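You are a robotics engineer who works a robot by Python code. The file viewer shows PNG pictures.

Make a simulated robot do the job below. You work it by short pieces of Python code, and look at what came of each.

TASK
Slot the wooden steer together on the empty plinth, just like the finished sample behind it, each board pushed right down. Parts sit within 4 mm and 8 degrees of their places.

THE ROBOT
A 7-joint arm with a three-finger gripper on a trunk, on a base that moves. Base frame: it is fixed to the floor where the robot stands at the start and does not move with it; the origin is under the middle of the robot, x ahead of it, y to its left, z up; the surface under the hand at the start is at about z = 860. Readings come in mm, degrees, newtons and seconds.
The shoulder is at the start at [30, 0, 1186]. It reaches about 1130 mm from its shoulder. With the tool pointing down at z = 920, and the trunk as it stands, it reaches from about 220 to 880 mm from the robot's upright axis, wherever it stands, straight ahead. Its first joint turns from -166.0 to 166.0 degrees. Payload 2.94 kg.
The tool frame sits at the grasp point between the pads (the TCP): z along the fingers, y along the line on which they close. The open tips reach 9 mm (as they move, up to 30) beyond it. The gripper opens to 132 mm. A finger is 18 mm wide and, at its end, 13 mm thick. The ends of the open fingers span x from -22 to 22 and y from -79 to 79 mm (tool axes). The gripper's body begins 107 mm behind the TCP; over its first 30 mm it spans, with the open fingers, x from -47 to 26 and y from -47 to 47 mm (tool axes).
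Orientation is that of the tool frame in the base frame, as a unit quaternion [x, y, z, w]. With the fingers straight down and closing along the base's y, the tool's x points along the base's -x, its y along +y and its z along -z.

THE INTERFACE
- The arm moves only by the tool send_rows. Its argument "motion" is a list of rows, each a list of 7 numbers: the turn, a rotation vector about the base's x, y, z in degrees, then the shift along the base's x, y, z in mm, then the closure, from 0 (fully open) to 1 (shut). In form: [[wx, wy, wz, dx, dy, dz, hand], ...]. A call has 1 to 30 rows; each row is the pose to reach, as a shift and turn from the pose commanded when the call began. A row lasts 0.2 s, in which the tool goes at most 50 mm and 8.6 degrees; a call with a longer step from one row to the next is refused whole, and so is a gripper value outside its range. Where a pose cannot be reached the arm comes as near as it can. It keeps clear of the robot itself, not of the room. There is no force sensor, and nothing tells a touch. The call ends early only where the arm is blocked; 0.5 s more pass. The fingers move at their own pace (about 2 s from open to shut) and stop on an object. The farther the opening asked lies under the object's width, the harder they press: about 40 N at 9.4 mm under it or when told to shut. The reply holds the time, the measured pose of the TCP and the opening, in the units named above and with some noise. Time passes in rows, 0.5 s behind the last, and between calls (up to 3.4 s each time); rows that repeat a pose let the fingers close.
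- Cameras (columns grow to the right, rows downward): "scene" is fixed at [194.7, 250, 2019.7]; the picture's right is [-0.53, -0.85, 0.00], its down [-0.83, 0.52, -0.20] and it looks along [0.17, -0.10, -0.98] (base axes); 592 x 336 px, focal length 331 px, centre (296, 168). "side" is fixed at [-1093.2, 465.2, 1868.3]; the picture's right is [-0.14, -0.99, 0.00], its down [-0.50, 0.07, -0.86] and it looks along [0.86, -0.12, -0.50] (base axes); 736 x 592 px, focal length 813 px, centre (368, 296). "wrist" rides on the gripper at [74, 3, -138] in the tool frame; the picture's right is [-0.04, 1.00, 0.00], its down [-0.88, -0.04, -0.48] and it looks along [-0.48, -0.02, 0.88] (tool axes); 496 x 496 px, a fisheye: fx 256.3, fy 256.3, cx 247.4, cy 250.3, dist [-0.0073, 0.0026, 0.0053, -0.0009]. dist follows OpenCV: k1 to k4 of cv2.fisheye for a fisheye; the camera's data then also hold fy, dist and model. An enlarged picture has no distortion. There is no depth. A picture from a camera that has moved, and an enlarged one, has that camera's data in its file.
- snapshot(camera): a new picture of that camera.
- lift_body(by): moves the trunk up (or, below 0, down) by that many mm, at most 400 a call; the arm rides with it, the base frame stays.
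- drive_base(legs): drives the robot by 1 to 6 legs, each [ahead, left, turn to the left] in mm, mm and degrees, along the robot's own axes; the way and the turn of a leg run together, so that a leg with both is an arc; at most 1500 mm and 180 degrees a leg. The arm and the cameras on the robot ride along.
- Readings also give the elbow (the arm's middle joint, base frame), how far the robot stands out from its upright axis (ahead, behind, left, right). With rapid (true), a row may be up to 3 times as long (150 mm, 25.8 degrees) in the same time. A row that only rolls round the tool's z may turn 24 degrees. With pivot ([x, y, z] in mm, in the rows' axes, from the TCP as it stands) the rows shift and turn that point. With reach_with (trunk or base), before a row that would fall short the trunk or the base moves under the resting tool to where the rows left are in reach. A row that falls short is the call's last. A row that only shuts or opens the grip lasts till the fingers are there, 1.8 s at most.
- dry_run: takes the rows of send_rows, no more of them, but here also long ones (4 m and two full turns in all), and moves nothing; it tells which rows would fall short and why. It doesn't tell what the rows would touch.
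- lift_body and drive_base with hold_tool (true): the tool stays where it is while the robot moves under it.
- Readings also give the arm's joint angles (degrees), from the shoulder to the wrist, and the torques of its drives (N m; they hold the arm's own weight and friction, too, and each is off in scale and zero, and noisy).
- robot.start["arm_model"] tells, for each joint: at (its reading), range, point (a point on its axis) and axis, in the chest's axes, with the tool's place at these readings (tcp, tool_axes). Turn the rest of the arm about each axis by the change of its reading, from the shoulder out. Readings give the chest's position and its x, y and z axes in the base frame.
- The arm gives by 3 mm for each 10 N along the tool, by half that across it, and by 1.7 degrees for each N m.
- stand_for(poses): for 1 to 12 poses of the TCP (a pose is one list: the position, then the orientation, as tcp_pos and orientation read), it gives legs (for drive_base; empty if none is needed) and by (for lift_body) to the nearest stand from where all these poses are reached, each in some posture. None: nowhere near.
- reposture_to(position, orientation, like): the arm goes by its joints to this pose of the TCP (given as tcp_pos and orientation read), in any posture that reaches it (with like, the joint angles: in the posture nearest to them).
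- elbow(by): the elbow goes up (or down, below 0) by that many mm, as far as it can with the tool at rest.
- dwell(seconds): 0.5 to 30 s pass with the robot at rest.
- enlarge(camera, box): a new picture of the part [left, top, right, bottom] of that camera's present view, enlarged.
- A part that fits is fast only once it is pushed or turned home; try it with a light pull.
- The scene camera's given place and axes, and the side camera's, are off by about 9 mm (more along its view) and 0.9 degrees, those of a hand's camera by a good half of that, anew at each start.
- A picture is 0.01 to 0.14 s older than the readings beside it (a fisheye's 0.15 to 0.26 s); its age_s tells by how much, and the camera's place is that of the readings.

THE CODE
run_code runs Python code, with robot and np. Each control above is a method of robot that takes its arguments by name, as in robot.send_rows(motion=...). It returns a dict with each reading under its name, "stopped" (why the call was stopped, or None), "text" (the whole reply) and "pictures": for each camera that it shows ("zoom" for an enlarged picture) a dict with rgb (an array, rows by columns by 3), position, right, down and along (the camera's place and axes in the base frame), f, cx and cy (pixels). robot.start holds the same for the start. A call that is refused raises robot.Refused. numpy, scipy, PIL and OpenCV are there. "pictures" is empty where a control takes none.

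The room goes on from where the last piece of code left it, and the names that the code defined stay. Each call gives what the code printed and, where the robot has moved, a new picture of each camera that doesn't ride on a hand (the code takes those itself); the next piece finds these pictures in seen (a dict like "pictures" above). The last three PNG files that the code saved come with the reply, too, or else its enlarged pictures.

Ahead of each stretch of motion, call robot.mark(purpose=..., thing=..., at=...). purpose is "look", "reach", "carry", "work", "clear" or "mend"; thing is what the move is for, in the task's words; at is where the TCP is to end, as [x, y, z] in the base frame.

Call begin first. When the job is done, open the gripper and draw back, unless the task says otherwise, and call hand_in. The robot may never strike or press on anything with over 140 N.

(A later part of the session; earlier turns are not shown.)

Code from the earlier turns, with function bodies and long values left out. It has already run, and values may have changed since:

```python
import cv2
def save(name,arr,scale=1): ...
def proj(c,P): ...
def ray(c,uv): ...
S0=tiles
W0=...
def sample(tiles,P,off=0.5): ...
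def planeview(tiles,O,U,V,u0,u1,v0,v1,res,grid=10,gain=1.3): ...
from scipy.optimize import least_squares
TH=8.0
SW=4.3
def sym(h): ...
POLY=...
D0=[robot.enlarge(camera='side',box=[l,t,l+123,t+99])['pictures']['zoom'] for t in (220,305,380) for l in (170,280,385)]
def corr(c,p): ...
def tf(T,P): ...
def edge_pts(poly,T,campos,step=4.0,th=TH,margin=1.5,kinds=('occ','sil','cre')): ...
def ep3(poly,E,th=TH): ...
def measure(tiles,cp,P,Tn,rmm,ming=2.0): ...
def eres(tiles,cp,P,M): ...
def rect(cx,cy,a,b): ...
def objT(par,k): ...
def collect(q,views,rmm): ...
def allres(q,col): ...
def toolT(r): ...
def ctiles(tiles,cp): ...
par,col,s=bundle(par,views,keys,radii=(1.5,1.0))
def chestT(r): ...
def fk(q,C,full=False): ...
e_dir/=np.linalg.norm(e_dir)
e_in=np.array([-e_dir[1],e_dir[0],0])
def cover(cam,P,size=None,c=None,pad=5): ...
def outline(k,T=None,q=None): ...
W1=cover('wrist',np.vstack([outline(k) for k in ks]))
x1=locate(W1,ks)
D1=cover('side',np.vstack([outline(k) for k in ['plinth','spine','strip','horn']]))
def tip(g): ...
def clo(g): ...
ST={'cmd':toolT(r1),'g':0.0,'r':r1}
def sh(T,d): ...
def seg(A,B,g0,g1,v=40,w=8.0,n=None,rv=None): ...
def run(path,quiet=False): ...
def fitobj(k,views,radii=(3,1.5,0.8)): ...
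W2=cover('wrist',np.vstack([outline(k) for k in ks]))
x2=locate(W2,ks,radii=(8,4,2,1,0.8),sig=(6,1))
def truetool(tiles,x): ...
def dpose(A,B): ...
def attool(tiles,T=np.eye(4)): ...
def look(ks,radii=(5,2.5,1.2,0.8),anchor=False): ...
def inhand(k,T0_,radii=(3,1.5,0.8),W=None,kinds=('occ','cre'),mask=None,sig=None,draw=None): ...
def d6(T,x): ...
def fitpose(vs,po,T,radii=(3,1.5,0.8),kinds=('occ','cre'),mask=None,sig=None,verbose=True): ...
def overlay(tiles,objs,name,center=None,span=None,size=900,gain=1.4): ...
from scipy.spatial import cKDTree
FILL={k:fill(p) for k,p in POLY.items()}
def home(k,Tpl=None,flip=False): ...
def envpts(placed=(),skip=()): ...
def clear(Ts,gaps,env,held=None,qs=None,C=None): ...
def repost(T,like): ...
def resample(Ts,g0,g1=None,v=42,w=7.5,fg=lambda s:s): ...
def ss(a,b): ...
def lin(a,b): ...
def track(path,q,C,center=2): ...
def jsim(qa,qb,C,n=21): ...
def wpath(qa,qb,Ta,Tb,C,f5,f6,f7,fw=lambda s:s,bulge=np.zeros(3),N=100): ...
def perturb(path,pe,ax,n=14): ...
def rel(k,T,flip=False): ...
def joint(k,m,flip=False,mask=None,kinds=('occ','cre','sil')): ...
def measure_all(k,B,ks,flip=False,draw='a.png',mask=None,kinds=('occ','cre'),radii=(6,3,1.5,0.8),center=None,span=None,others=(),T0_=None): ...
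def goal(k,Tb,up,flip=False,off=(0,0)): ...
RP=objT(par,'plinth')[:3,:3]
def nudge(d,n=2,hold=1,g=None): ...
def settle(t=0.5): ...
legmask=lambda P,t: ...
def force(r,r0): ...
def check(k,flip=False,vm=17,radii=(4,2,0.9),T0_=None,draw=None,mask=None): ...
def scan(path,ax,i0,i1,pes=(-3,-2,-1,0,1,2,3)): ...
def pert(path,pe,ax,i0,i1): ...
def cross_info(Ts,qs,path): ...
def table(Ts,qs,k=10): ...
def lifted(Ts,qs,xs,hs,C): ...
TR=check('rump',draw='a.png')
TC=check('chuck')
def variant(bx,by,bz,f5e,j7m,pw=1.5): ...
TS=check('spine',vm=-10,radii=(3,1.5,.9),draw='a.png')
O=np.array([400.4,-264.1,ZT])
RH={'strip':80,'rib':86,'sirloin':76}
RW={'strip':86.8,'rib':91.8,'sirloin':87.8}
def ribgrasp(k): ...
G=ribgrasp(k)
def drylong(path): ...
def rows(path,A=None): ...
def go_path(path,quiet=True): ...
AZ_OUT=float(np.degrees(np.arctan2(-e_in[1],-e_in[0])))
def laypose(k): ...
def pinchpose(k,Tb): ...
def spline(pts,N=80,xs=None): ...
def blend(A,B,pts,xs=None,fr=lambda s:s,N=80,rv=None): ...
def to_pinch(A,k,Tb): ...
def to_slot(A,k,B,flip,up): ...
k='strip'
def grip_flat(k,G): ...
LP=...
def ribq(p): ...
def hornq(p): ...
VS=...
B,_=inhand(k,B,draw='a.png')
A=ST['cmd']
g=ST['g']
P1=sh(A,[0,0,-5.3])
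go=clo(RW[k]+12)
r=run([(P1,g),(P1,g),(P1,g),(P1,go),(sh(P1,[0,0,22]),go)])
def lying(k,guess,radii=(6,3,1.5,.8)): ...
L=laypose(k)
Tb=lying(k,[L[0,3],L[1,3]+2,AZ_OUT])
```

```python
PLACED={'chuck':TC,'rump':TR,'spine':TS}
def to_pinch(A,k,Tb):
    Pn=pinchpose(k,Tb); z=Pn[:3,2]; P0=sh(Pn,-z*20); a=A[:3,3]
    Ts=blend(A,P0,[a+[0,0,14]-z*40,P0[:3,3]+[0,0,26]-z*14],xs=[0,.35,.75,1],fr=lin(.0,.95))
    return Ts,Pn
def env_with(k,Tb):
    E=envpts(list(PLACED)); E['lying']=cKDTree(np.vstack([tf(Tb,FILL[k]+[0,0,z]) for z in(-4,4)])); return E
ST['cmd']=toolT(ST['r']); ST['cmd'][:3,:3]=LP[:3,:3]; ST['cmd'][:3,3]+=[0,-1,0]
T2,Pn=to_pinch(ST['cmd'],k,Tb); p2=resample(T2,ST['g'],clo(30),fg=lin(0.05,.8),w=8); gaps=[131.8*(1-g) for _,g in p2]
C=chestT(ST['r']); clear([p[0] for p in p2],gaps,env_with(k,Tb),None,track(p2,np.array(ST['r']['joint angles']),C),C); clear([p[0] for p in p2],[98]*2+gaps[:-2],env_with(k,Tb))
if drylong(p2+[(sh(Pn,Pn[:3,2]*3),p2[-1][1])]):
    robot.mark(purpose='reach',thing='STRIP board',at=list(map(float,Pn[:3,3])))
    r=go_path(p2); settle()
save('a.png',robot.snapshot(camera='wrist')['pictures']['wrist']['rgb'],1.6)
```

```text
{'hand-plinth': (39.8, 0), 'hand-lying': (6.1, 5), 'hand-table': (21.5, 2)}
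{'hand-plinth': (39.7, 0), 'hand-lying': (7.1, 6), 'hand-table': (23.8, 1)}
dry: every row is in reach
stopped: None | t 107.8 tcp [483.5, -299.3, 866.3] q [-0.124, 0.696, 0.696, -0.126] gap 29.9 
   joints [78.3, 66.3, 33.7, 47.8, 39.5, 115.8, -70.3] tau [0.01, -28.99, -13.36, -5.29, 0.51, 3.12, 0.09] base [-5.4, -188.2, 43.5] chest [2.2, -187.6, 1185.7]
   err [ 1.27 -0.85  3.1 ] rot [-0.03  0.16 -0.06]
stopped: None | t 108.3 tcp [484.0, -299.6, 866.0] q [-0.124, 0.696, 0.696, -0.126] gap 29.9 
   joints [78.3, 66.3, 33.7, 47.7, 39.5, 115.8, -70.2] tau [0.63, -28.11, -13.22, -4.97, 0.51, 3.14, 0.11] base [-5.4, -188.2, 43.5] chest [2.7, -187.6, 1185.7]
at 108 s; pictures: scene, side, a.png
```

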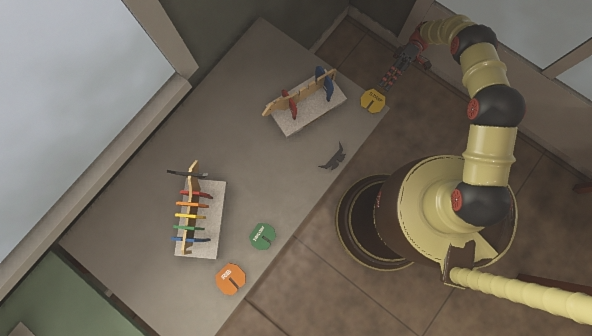

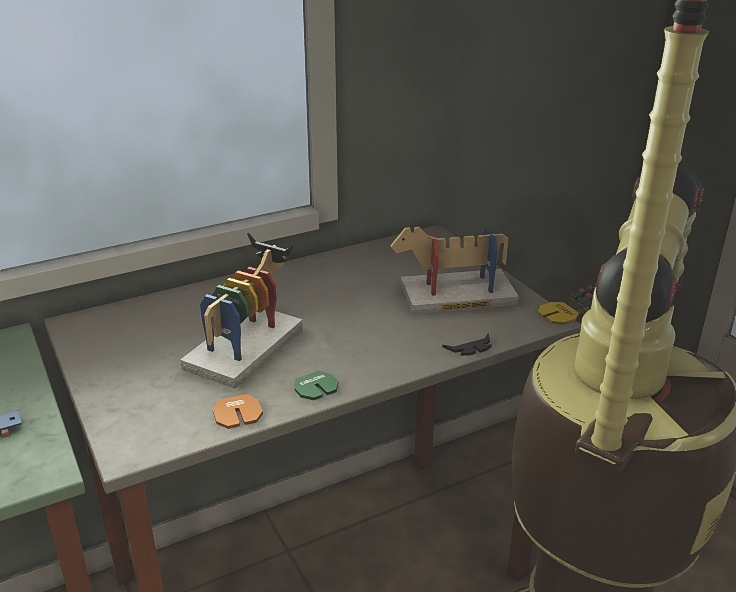

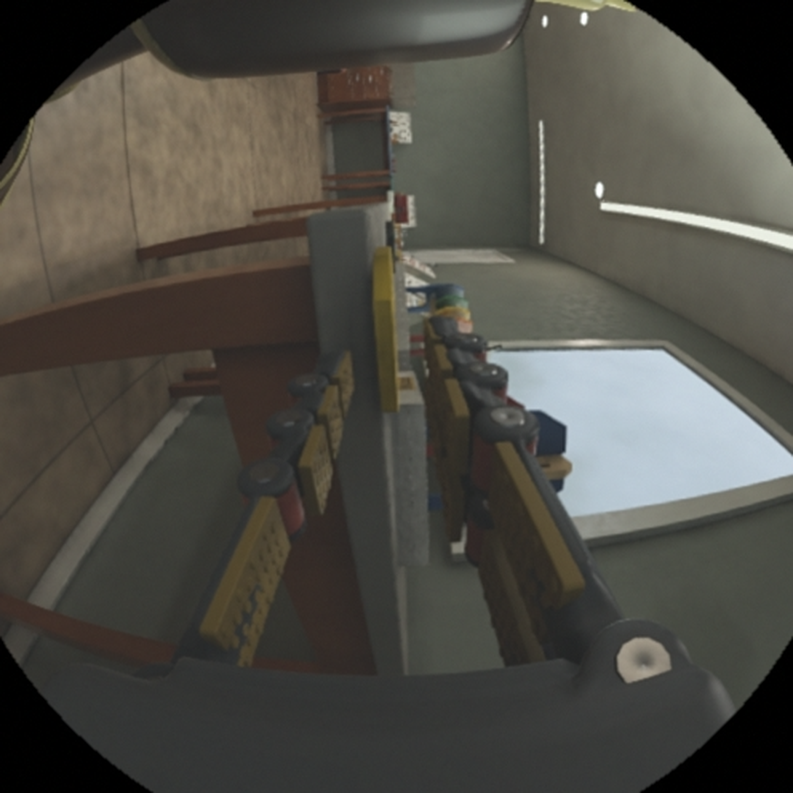

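```python
def vcam(tiles,center,span,size=700,gain=1.5):
    pos=tiles[0]['position']; z=np.asarray(center,float)-pos; dist=np.linalg.norm(z); z=z/dist
    x=tiles[0]['right']-z*(tiles[0]['right']@z); x/=np.linalg.norm(x); y=np.cross(z,x)
    c={'position':pos,'right':x,'down':y,'along':z,'f':size*dist/span,'cx':size/2,'cy':size/2}
    u,v=np.meshgrid(np.arange(size)+.5,np.arange(size)+.5); P=pos+ray(c,np.stack([u,v],-1))*dist
    return c,np.ascontiguousarray((sample(tiles,P)*gain).clip(0,255).astype(np.uint8))
def drawl(im,c,P,col=(0,255,255),closed=True):
    cv2.polylines(im,[np.round((proj(c,P)-.5)*16).astype(np.int32)],closed,col,1,cv2.LINE_AA,4)
def drawboard(im,c,k,T):
    po=POLY[k]*.997
    for z in(-4,4): drawl(im,c,tf(T,np.c_[po,np.full(len(po),z)]))
def drawpads(im,c,T,gap):
    t=tip(gap)
    for xc,sg in((13,1),(-13,1),(0,-1)): drawl(im,c,tf(T,[[xc-9,sg*gap/2,t],[xc+9,sg*gap/2,t],[xc+9,sg*(gap/2+1),t-26],[xc-9,sg*(gap/2+1),t-26]]),(255,0,255))
Tb=lying(k,par[k],radii=(2,.8))
Tr=toolT(ST['r'])
W=cover('wrist',np.vstack([outline(k,Tb),tf(Tr,[[0,15,30],[0,-15,30]])])); Wt=attool(W,Tr)
c,im=vcam(Wt,tf(Tb,[0,70,0]),110); drawboard(im,c,k,Tb); drawpads(im,c,Tr,29.9)
S=cover('scene',np.vstack([outline(k,Tb),tf(Tr,[[0,15,-30],[0,-15,30]])]))
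im2=planeview(ctiles(S,par['scene']),tf(Tr,[0,15+7,0]),Tr[:3,0],Tr[:3,2],-42,42,-24,60,0.12,grid=5,gain=1.8)
save('a.png',np.hstack([im,im2[:700]]))
print('top edge in tool',tf(np.linalg.inv(Tr)@Tb,[0,RH[k]*.997,0]))
```

```text
strip [ 440.49 -186.21  -69.62] moved [ 0.06  0.01 -0.05] [np.float64(0.04), np.float64(0.07)]
overhang 19.355993153487983 along 64.3424732424902
top edge in tool [ 1.31 -3.52 41.64]
at 108 s; pictures: a.png
```

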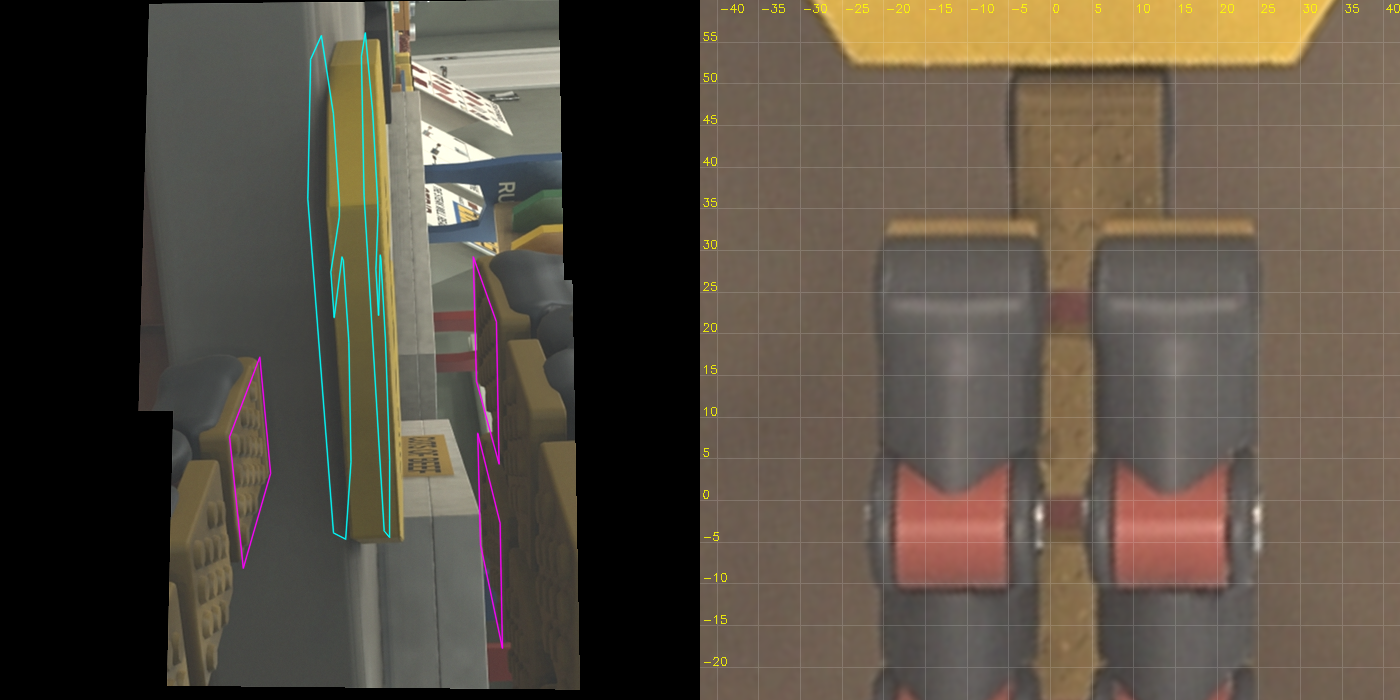

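```python
A=ST['cmd']; g=ST['g']; z=A[:3,2]; P1=sh(A,z*22.6+[0,0,0.2])
r=run(seg(A,P1,g,g,n=2)+[(P1,g),(P1,1.0),(P1,1.0)])
Tr=toolT(r); B2=np.linalg.inv(Pn)@Tb
W=cover('wrist',np.vstack([outline(k,Tr@B2),tf(Tr,[[0,15,30],[0,-15,30]])])); Wt=attool(W)
c,im=vcam(Wt,tf(B2,[0,70,0]),110); drawboard(im,c,k,B2); drawpads(im,c,np.eye(4),r['finger_gap'])
S=cover('scene',np.vstack([outline(k,Tb),tf(Tr,[[0,15,-30],[0,-15,30]])]))
im2=planeview(ctiles(S,par['scene']),tf(Tb,[0,RH[k]*.997,4]),Tb[:3,0],-Tb[:3,1],-42,42,-34,50,0.12,grid=5,gain=1.8)
save('a.png',np.hstack([im,im2[:700]]))
```

```text
stopped: None | t 110.6 tcp [475.9, -278.7, 866.4] q [-0.123, 0.697, 0.695, -0.126] gap 7.9 
   joints [77.3, 64.7, 33.0, 53.1, 39.7, 112.9, -71.8] tau [0.4, -28.09, -12.75, -4.6, 0.48, 3.22, 0.01] base [-5.4, -188.2, 43.5] chest [3.3, -187.8, 1185.6]
   err [ 1.56 -1.43  3.  ] rot [-0.2   0.21 -0.14]
at 111 s; pictures: scene, side, a.png
```

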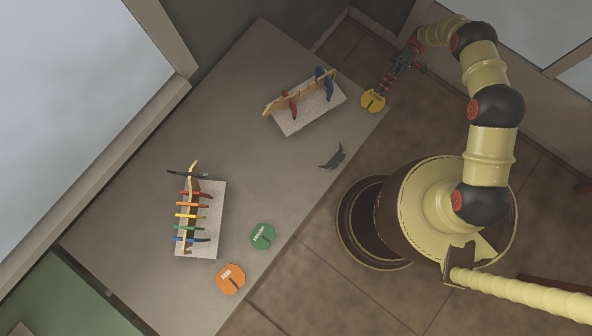

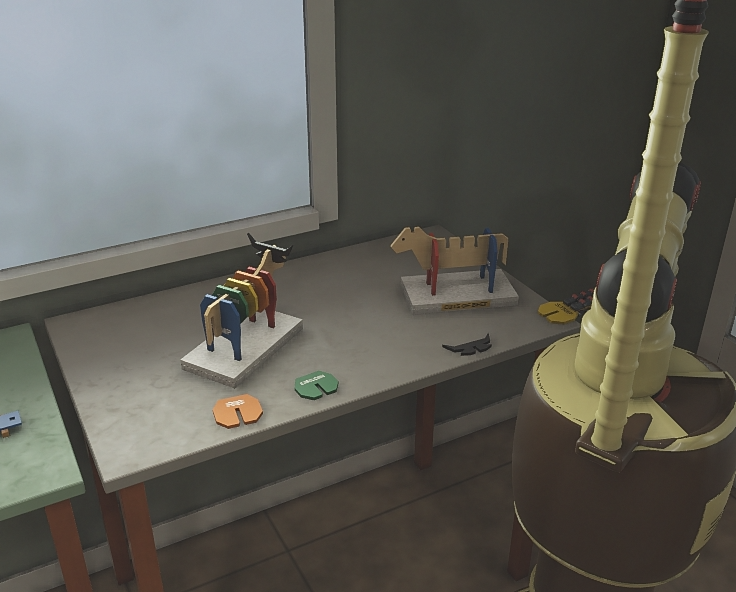

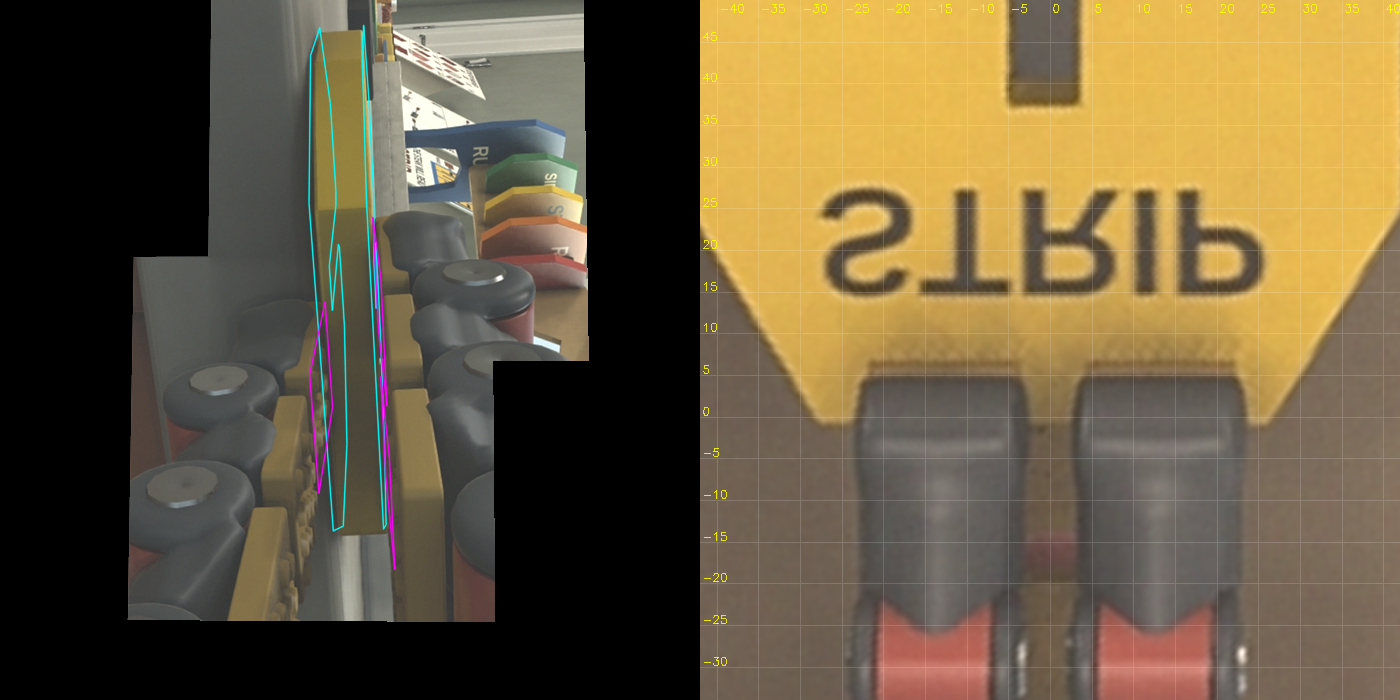

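```python
def to_slot(A,k,B,flip,up):
    E=sh(home(k,flip=flip)@np.linalg.inv(B),[0,0,up]); a=A[:3,3]; e=E[:3,3]
    Ts=blend(A,E,[a+[0,0,30],a+[8,3,160],np.r_[a[:2]*.5+e[:2]*.5,e[2]+38],e+[0,0,24]],xs=[0,.08,.35,.62,.88,1],fr=lin(.08,.86))
    return Ts,E
B2=np.linalg.inv(Pn)@Tb; B2[1,3]=0; B2[2,3]+=0.3
ST['cmd']=sh(Pn,[0,0,0]); g=ST['g']
T3,E=to_slot(ST['cmd'],k,B2,True,RH[k]-38+28+8); p3=resample(T3,g,v=42,w=7.5); env=envpts(list(PLACED))
clear([p[0] for p in p3],8,env,(k,B2))
if drylong(p3):
    robot.mark(purpose='carry',thing='STRIP board',at=list(map(float,(home(k,flip=True)@np.linalg.inv(B2))[:3,3])))
    r=go_path(p3); rfree=settle()
def locate2(W,objs,radii=(8,4,2,1,.8),sig=(5,.6)):
    x=par['wrist'].copy(); base=x.copy()
    for rmm in radii:
        pos=corr(W[0],x)['position']; Ps=[];Ns=[]
        for po,T,th,mask in objs:
            if th==0: E=np.array([(i,s,1,0) for i in range(4) for s in np.linspace(.1,.9,25)])
            else: E=edge_pts(po,T,pos,step=3,kinds=('occ','cre','sil'))
            P,Tn=ep3(po,E,th); mm=mask(P) if mask else np.ones(len(P),bool); Ps.append(tf(T,P[mm])); Ns.append(Tn[mm]@T[:3,:3].T)
        P=np.vstack(Ps); M=measure(W,x,P,np.vstack(Ns),rmm)
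        def res(x):
            r=eres(W,x,P,M)/max(.25,rmm/6); return np.r_[np.sign(r)*np.sqrt(np.log1p(r*r))*.5,(x-base)/np.repeat(sig,3)]
        x=least_squares(res,x).x
    r=eres(W,x,P,M); print('locate2',x,len(r),round(float(np.median(np.abs(r))),2)); return x
def landmarks(): return [(rect(0,0,130,70),objT(par,'plinth'),0,None)]+[(POLY[j]*.997,T,TH,(lambda P:P[:,1]>17) if j in('rump','chuck') else None) for j,T in PLACED.items()]
def measure_rib(k,B,flip=True,vmax=None):
    Tb0=toolT(ST['r'])@B; po=POLY[k]*.997; vmax=RH.get(k,100)-9
    D=cover('side',outline(k,Tb0)); S=cover('scene',outline(k,Tb0))
    Tf,_=fitpose([(D,par['side']),(S,par['scene'])],po,Tb0,radii=(5,2.5,1.2,.8),kinds=('occ','cre','sil'),mask=lambda P,t:P[:,1]<vmax,sig=[5,5,5,1,1,1])
    print('fixed rel',rel(k,Tf,flip),' slot at',rel(k,PLACED['spine']@np.linalg.inv(home('spine'))@home(k,flip=flip),flip))
    W=cover('wrist',np.vstack([outline(k,Tf),outline('spine',PLACED['spine']),outline('plinth')[:12]])); x=locate2(W,landmarks()); T=truetool(W,x)
    Bw,_=fitpose([(attool(W),np.zeros(6))],po,B,radii=(2,1,.6),kinds=('occ','cre','sil'),sig=[1,1,1,1,1,1],mask=lambda P,t:P[:,0]*np.sign(B[0,0])>23); print('wrist rel',rel(k,T@Bw,flip),'tool true-cmd',dpose(ST['cmd'],T))
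    ims=[]
    for t,cp,cen,span in((W,x,tf(home(k,flip=flip),[0,RH.get(k,50)-10,0]),110),(D,par['side'],tf(Tf,[0,20,0]),150),(S,par['scene'],tf(Tf,[0,20,0]),150)):
        c,im=vcam(ctiles(t,cp),cen,span,530); drawboard(im,c,k,Tf)
        if t is W: drawl(im,c,tf(PLACED['spine'],np.c_[POLY['spine']*.997,np.full(len(POLY['spine']),4)]),(0,255,0))
        ims.append(im)
    save('a.png',np.hstack(ims)); return {'Tf':Tf,'T':T,'Bw':Bw,'Tw':T@Bw}
mr=measure_rib(k,B2)
save('b.png',robot.snapshot(camera='wrist')['pictures']['wrist']['rgb'],1.6)
```

```text
{'held-plinth': (49.3, 0), 'held-chuck*': (62.1, 14), 'held-rump*': (44.2, 10), 'held-spine*': (6.5, 14), 'held-table': (34.7, 0)}
dry: every row is in reach
stopped: None | t 114.1 tcp [573.7, -8.8, 1131.6] q [-0.012, 1.0, 0.0, 0.002] gap 7.9 
   joints [28.0, 6.1, 30.0, 82.8, 0.0, 60.8, 14.2] tau [0.63, -19.01, -15.87, -9.83, -0.01, 0.15, -0.02] base [-5.4, -188.2, 43.5] chest [2.2, -181.7, 1184.6]
   err [-0.99  1.88  4.86] rot [ 0.   -0.28  0.27]
stopped: None | t 114.6 tcp [573.3, -6.9, 1130.4] q [-0.012, 1.0, -0.001, 0.001] gap 7.9 
   joints [28.0, 6.2, 29.9, 82.7, 0.0, 60.9, 14.2] tau [1.08, -19.72, -15.75, -9.28, -0.01, -0.03, -0.01] base [-5.4, -188.2, 43.5] chest [2.3, -181.4, 1184.6]
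fit d [-1.87 -0.87 -2.57  0.98 -0.07  0.61] sd [0.14 0.16 0.06 0.08 0.06 0.26] [(141, 0.06), (120, 0.11)]
fixed rel [-0.55  0.55 80.85 -0.45 -1.1   0.19]  slot at [ 0.18  0.35 -0.08  0.1   0.02  0.32]
locate2 [ 2.48 -2.29 11.46  0.1  -0.1   0.23] 647 0.12
fit d [-0.43 -0.24 -0.63  0.97  0.3   0.13] sd [0.93 0.97 0.31 0.12 0.51 0.99] [(38, 0.04)]
wrist rel [-0.66 -0.07 81.12  0.1  -0.98  0.55] tool true-cmd [-0.88  1.78  3.31 -0.01 -0.23  0.25]
at 115 s; pictures: scene, side, a.png, b.png
```

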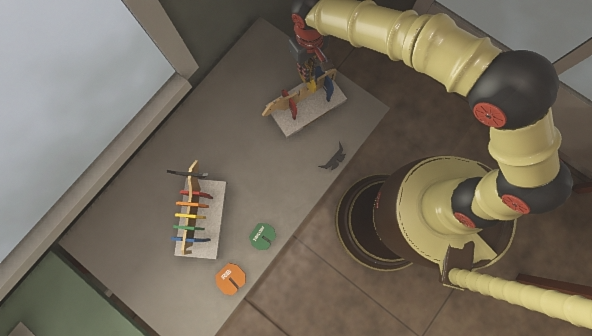

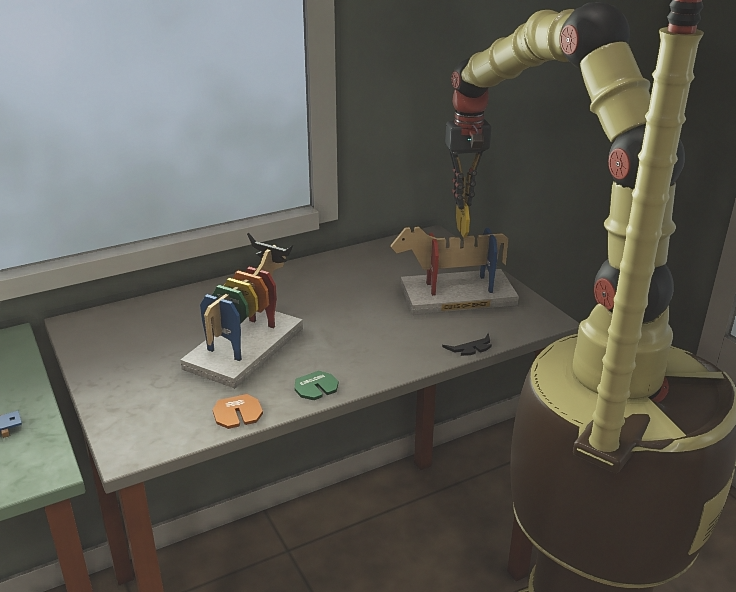

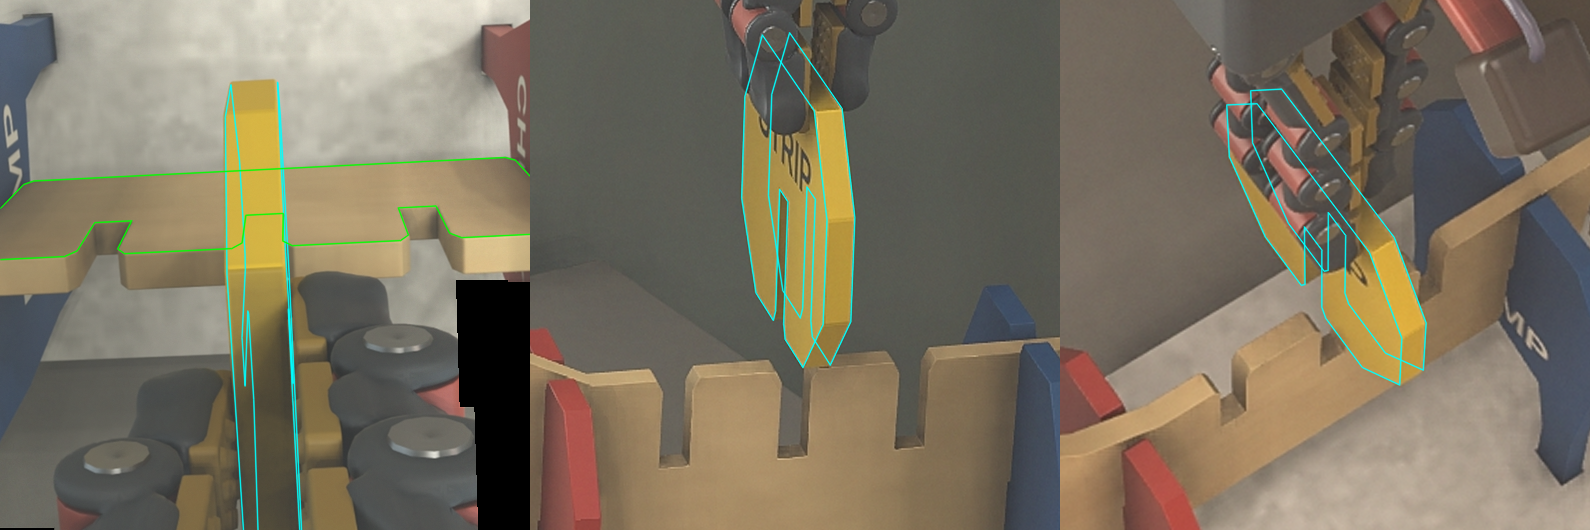

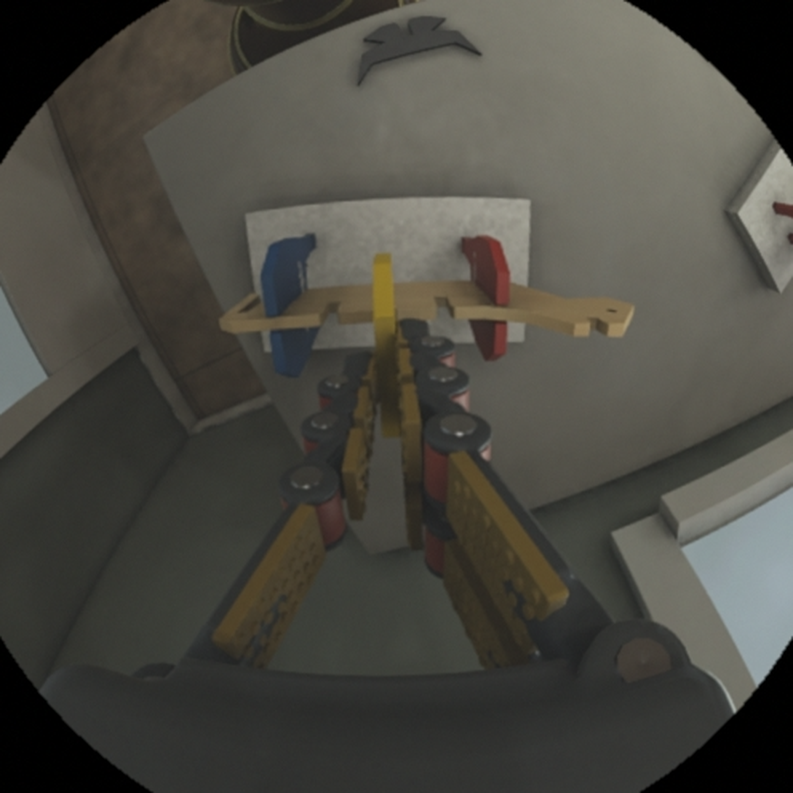

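```python
def seat(k,flip): return PLACED['spine']@np.linalg.inv(home('spine'))@home(k,flip=flip)
def goal2(k,Tb,up,flip=True,off=(0,0)): return sh(seat(k,flip),RP@[off[0],off[1],up])@np.linalg.inv(Tb)@ST['cmd']
def forceV(r,r0):
    F,p,a=fk(r['joint angles'],chestT(r),True); J=np.cross(a,(F[:3,3]+F[:3,2]*60-p)/1000)
    dt=np.array(r['joint torques'])-np.array(r0['joint torques']); w=np.array([.7,1,1.5,2,5,5,0])
    return np.linalg.lstsq(J*w[:,None],-dt*w,rcond=None)[0]
robot.mark(purpose='work',thing='STRIP board',at=list(map(float,(home(k,flip=True)@np.linalg.inv(B2))[:3,3])))
ST['cmd']=mr['T'].copy(); g=ST['g']; Tm=mr['Tf']
P1=goal2(k,Tm,68); P2=goal2(k,Tm,46)
r=run([(P1,g)]+seg(P1,P2,g,g,n=2)); rfree=settle()
Bj=np.linalg.inv(mr['T'])@Tm
mr=measure_rib(k,Bj)
```

```text
stopped: None | t 115.9 tcp [572.6, -10.3, 1094.4] q [-0.012, 1.0, 0.007, 0.005] gap 7.9 
   joints [28.5, 6.5, 32.2, 84.4, 0.9, 55.8, 13.2] tau [-0.1, -19.5, -15.82, -9.11, -0.11, 0.11, 0.11] base [-5.4, -188.2, 43.5] chest [2.0, -181.7, 1184.6]
   err [-0.11  1.32 -0.71] rot [-0.31  0.14 -0.12]
stopped: None | t 116.4 tcp [572.7, -10.0, 1094.2] q [-0.012, 1.0, 0.007, 0.005] gap 7.9 
   joints [28.5, 6.6, 32.2, 84.4, 0.8, 55.9, 13.2] tau [1.03, -20.03, -15.55, -9.31, 0.01, 0.0, -0.01] base [-5.4, -188.2, 43.5] chest [2.2, -181.5, 1184.6]
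fit d [ 0.14  0.13 -1.8  -0.15 -0.08  0.24] sd [0.15 0.19 0.06 0.09 0.06 0.36] [(125, 0.06), (109, 0.08)]
fixed rel [ 0.83 -0.14 45.14 -0.29 -0.14  0.13]  slot at [ 0.18  0.35 -0.08  0.1   0.02  0.32]
locate2 [ 2.67 -1.81 11.62  0.29  0.08  0.33] 696 0.12
fit d [-0.08 -0.05 -0.07 -0.15  0.19  0.04] sd [0.92 0.97 0.3  0.12 0.49 0.99] [(38, 0.01)]
wrist rel [ 0.9   0.36 44.82 -0.12 -0.01  0.43] tool true-cmd [ 0.27 -0.4  -1.04 -0.18  0.18 -0.08]
at 116 s; pictures: scene, side, a.png
```

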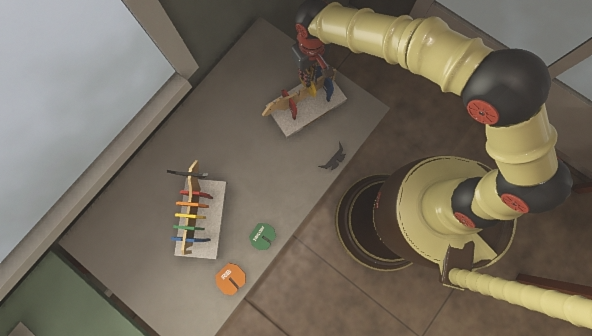

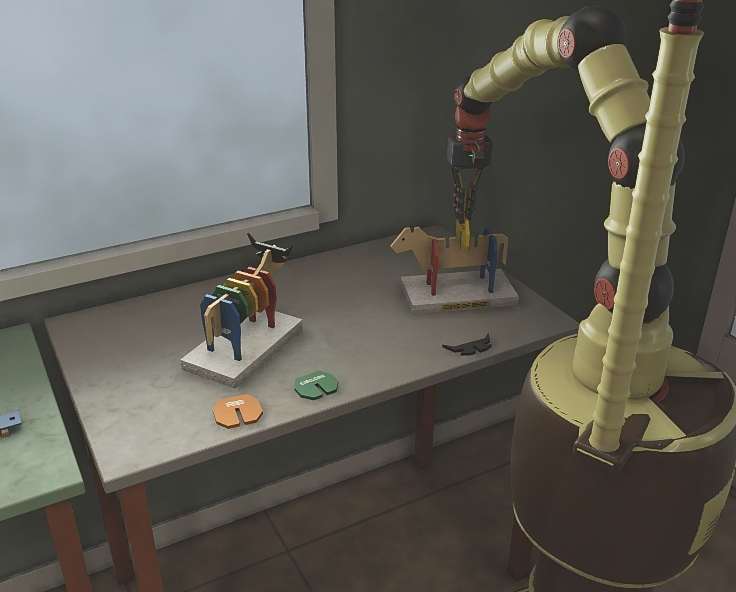

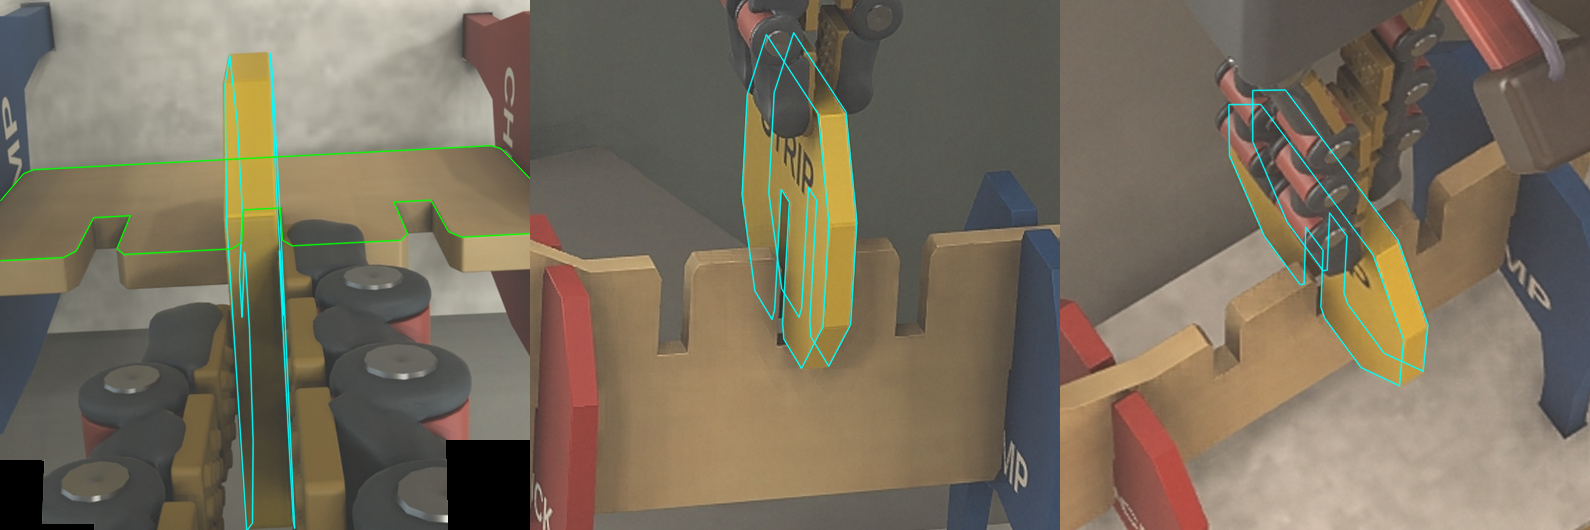

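```python
def push_home(k,mr,flip=True,mid=20,over=2.5):
    Tm=mr['Tf'].copy(); Tm[:3,3]=(mr['Tf'][:3,3]+mr['Tw'][:3,3])/2; ST['cmd']=mr['T'].copy(); g=ST['g']; h=rel(k,Tm,flip)[2]
    P1=goal2(k,Tm,h-5,flip); P2=goal2(k,Tm,mid,flip); P3=goal2(k,Tm,-over,flip)
    r=run([(P1,g)]+seg(P1,P2,g,g,v=10)+[(P2,g)]); f=forceV(r,rfree); print('force',f)
    if np.linalg.norm(f)<9:
        r=run(seg(P2,P3,g,g,v=6)); r=settle(); print('force',forceV(r,rfree))
    return measure_rib(k,np.linalg.inv(mr['T'])@Tm,flip)
mr=push_home(k,mr)
```

```text
stopped: None | t 117.4 tcp [572.7, -11.4, 1070.2] q [-0.012, 1.0, 0.011, 0.007] gap 7.9 
   joints [28.7, 7.3, 33.6, 85.1, 1.3, 52.7, 12.7] tau [0.12, -20.19, -15.51, -8.92, -0.08, 0.06, 0.01] base [-5.4, -188.2, 43.5] chest [2.3, -181.5, 1184.6]
   err [0.16 0.24 1.2 ] rot [ 0.17  0.12 -0.22]
force [0.24 0.24 0.08]
stopped: None | t 118.5 tcp [574.3, -11.4, 1048.6] q [-0.012, 1.0, 0.011, 0.005] gap 7.9 
   joints [28.8, 8.6, 34.5, 85.0, 1.4, 50.7, 12.4] tau [1.06, -17.66, -13.88, -7.68, -0.19, -0.38, -0.01] base [-5.4, -188.2, 43.5] chest [1.7, -181.6, 1184.7]
   err [1.76 0.24 2.1 ] rot [ 0.16  0.35 -0.22]
stopped: None | t 119.0 tcp [574.3, -11.3, 1048.6] q [-0.012, 1.0, 0.011, 0.005] gap 7.9 
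   joints [28.8, 8.7, 34.5, 84.9, 1.4, 50.8, 12.5] tau [0.96, -17.21, -14.01, -7.85, -0.24, -0.47, 0.08] base [-5.4, -188.2, 43.5] chest [0.6, -183.1, 1184.1]
force [-1.52  0.44  5.  ]
fit d [ 0.51  0.36 -1.17 -0.08  0.06  0.07] sd [0.15 0.21 0.07 0.11 0.08 0.37] [(105, 0.09), (100, 0.08)]
fixed rel [ 0.72  0.96 -0.13 -0.32  0.27  0.17]  slot at [ 0.18  0.35 -0.08  0.1   0.02  0.32]
locate2 [ 3.94 -2.11 11.38  0.08 -0.22  0.22] 621 0.2
fit d [-0.07 -0.06 -0.08 -0.15  0.24  0.04] sd [0.92 0.97 0.3  0.11 0.49 0.99] [(38, 0.01)]
wrist rel [ 0.23  1.16 -0.17 -0.01  0.22  0.33] tool true-cmd [ 0.88 -0.1   2.47  0.04  0.08 -0.23]
at 119 s; pictures: scene, side, a.png
```

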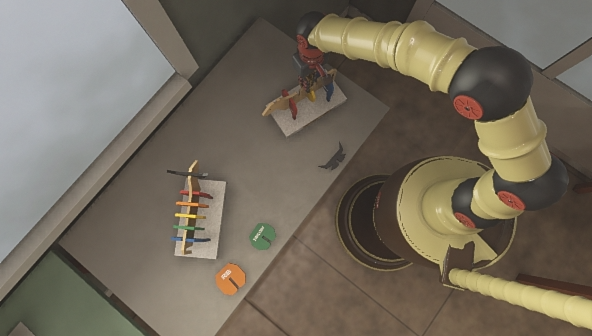

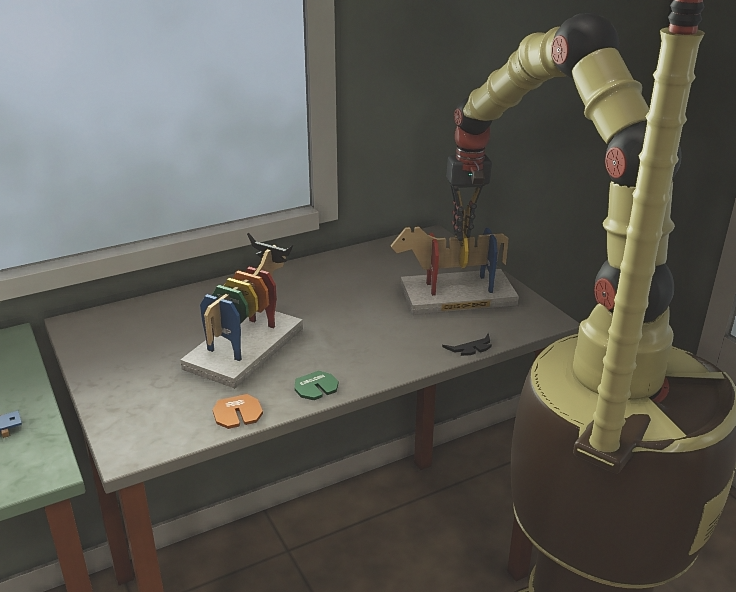

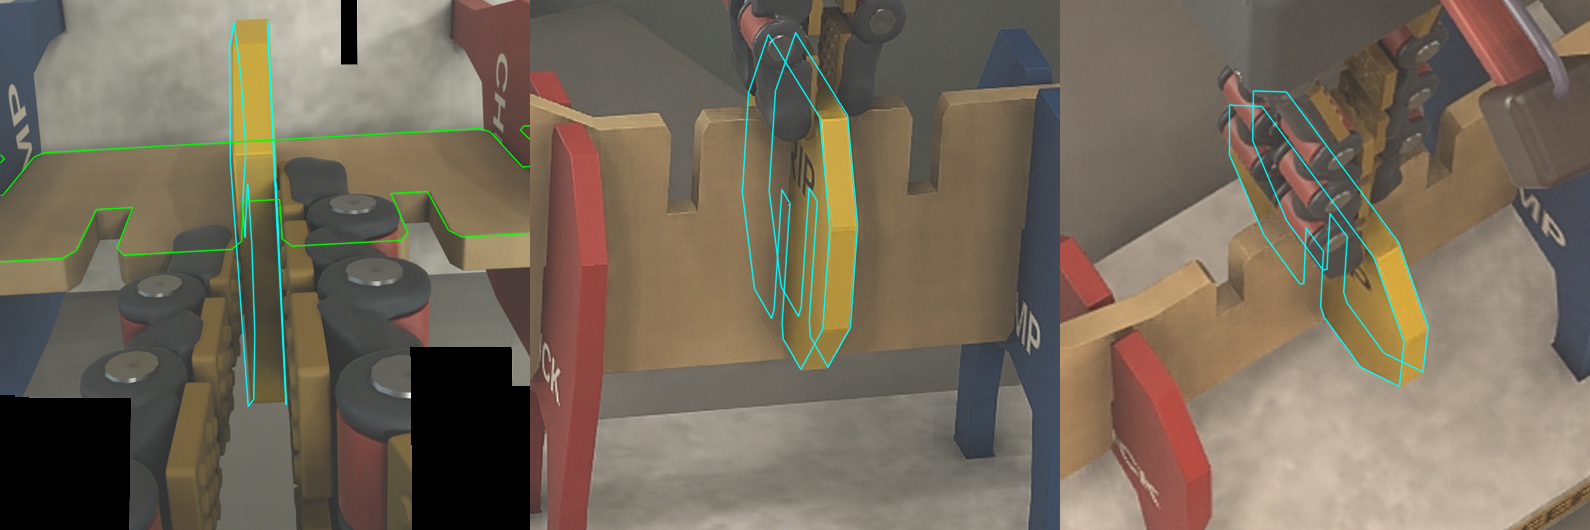

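```python
def release_rib(thing):
    A=ST['cmd']; g=ST['g']; P1=sh(A,[0,0,2.4]); P2=sh(P1,[0,0,26])
    robot.mark(purpose='clear',thing=thing,at=list(map(float,P2[:3,3])))
    return run([(P1,g),(P1,clo(20)),(P2,clo(20))],quiet=True)
def reach_rib(k,thing,go_=True):
    par[k]=fitobj(k,[('scene',cover('scene',outline(k))),('side',cover('side',outline(k)))])
    G=ribgrasp(k); A=ST['cmd']; a=A[:3,3]; e=G[:3,3]; H=sh(G,[0,0,15]); go=clo(RW[k]+13)
    Ts=blend(A,H,[a+[-40,12,30],np.r_[a[:2]*.45+e[:2]*.55,1075]+[-40,-25,0],e+[0,-8,75]],xs=[0,.12,.52,.87,1],fr=lin(.05,.85))
    p=resample(Ts,ST['g'],go,v=46,fg=lin(0.05,.65)); C=chestT(ST['r'])
    clear([x[0] for x in p],[131.8*(1-x[1]) for x in p],envpts(list(PLACED)),None,track(p,np.array(ST['r']['joint angles']),C),C); print(len(p))
    clear([G],RW[k]+13,envpts(list(PLACED)))
    ok=drylong(p+[(G,go)])
    if ok and go_:
        robot.mark(purpose='reach',thing=thing,at=list(map(float,G[:3,3]))); r=go_path(p); settle()
    return G,p
r=release_rib('STRIP board')
PLACED['strip']=check('strip',flip=True,vm=-5,radii=(2,.9)); PLACED['spine']=check('spine',vm=-10,radii=(2,.9))
k='sirloin'; G,p=reach_rib(k,'SIRLOIN board',go_=False)
```

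```text
strip rel [ 0.68  0.57 -0.17 -0.87 -0.14  0.22] [(152, 0.12), (149, 0.12)]
spine rel [ 0.27  1.14 -0.11  0.12  0.02  0.3 ] [(501, 0.19), (441, 0.15)]
sirloin [217.28 354.26  23.92] moved [ 0.17 -0.12  0.14] [np.float64(0.22), np.float64(0.11)]
{'hand-chuck*': (57.7, 1), 'hand-spine*': (56.1, 0), 'hand-strip*': (44.9, 0), 'hand-table': (18.6, 13)}
14
{'hand-table': (3.6, 0)}
dry: every row is in reach
at 121 s; pictures: scene, side, 997_zoom.png, 999_zoom.png, 1001_zoom.png
```

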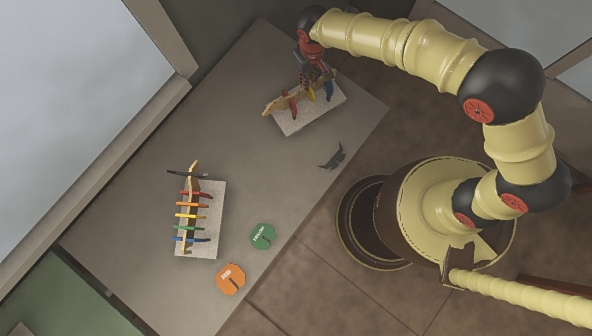

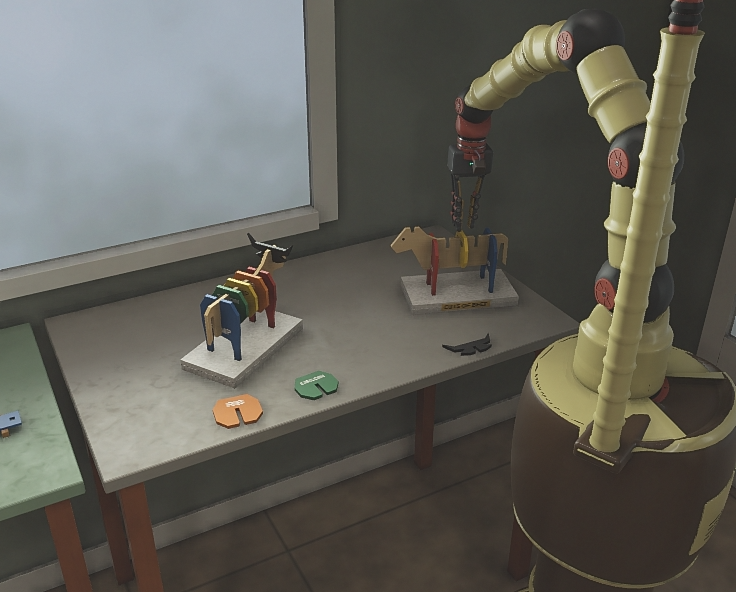

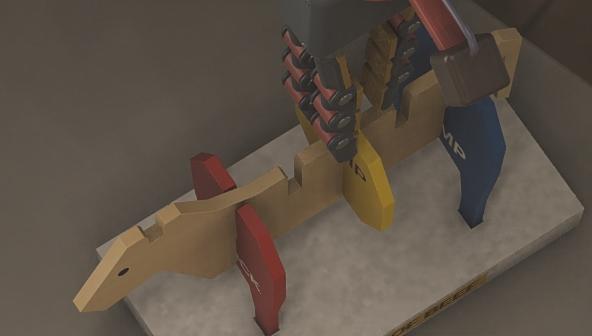

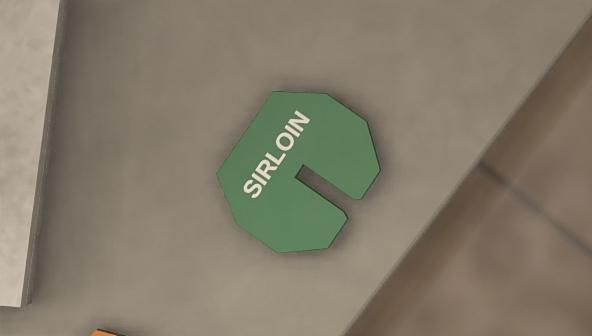

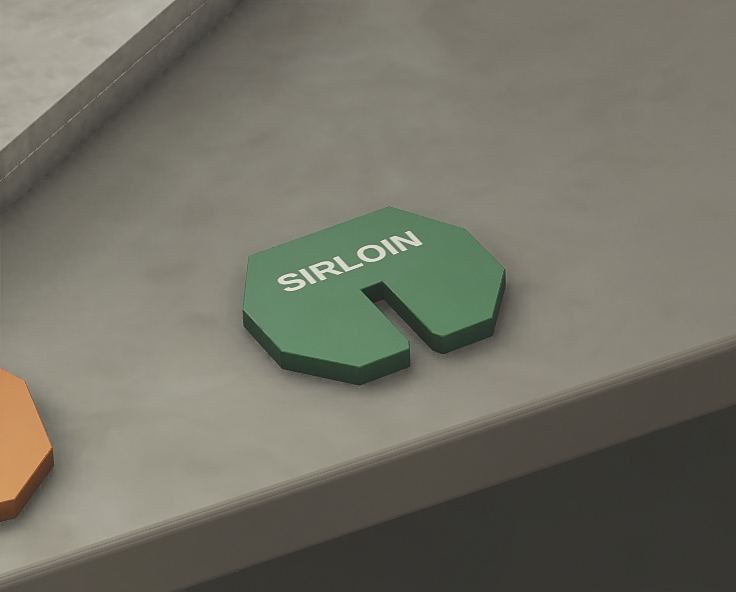

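```python
robot.mark(purpose='reach',thing='SIRLOIN board',at=list(map(float,G[:3,3]))); r=go_path(p); settle()
W,T=look(['sirloin','rib','samp','horn','plinth'],radii=(8,4,2,1,.8)); W,T2=look(['sirloin'],radii=(8,4,2,1,.8))
save('a.png',robot.snapshot(camera='wrist')['pictures']['wrist']['rgb'],1.3)
```

```text
stopped: None | t 124.6 tcp [252.3, 370.1, 900.5] q [-0.206, 0.979, 0.0, 0.0] gap 100.5 
   joints [-22.8, 19.9, 40.0, 82.2, 0.0, 37.7, 42.5] tau [0.62, -22.93, -15.44, -7.04, -0.02, -0.1, 0.04] base [-5.4, -188.2, 43.5] chest [-1.4, -178.9, 1184.9]
   err [2.1  1.24 1.23] rot [-0.   -0.   -0.15]
stopped: None | t 125.1 tcp [252.2, 370.1, 900.4] q [-0.206, 0.979, 0.0, 0.0] gap 100.5 
   joints [-22.8, 19.9, 40.0, 82.2, 0.0, 37.7, 42.6] tau [0.56, -22.47, -15.42, -7.23, -0.07, -0.01, 0.02] base [-5.4, -188.2, 43.5] chest [-1.5, -178.8, 1184.9]
locate [ 2.31 -2.94 11.17  0.18 -0.1   0.31] n 232 med 0.077 world shift [-1.4  -1.   -0.53] turn [ 0.02 -0.12 -0.01]
true [251.15 369.22 900.1 ] true-cmd [ 0.95  0.36  0.83 -0.07 -0.06 -0.18]
locate [ 0.81 -2.94 10.95  0.12  0.39  0.26] n 58 med 0.06 world shift [-0.95 -2.44 -0.33] turn [ 0.42 -0.02  0.27]
true [251.28 369.01 900.35] true-cmd [1.08 0.15 1.08 0.34 0.04 0.09]
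at 125 s; pictures: scene, side, a.png
```

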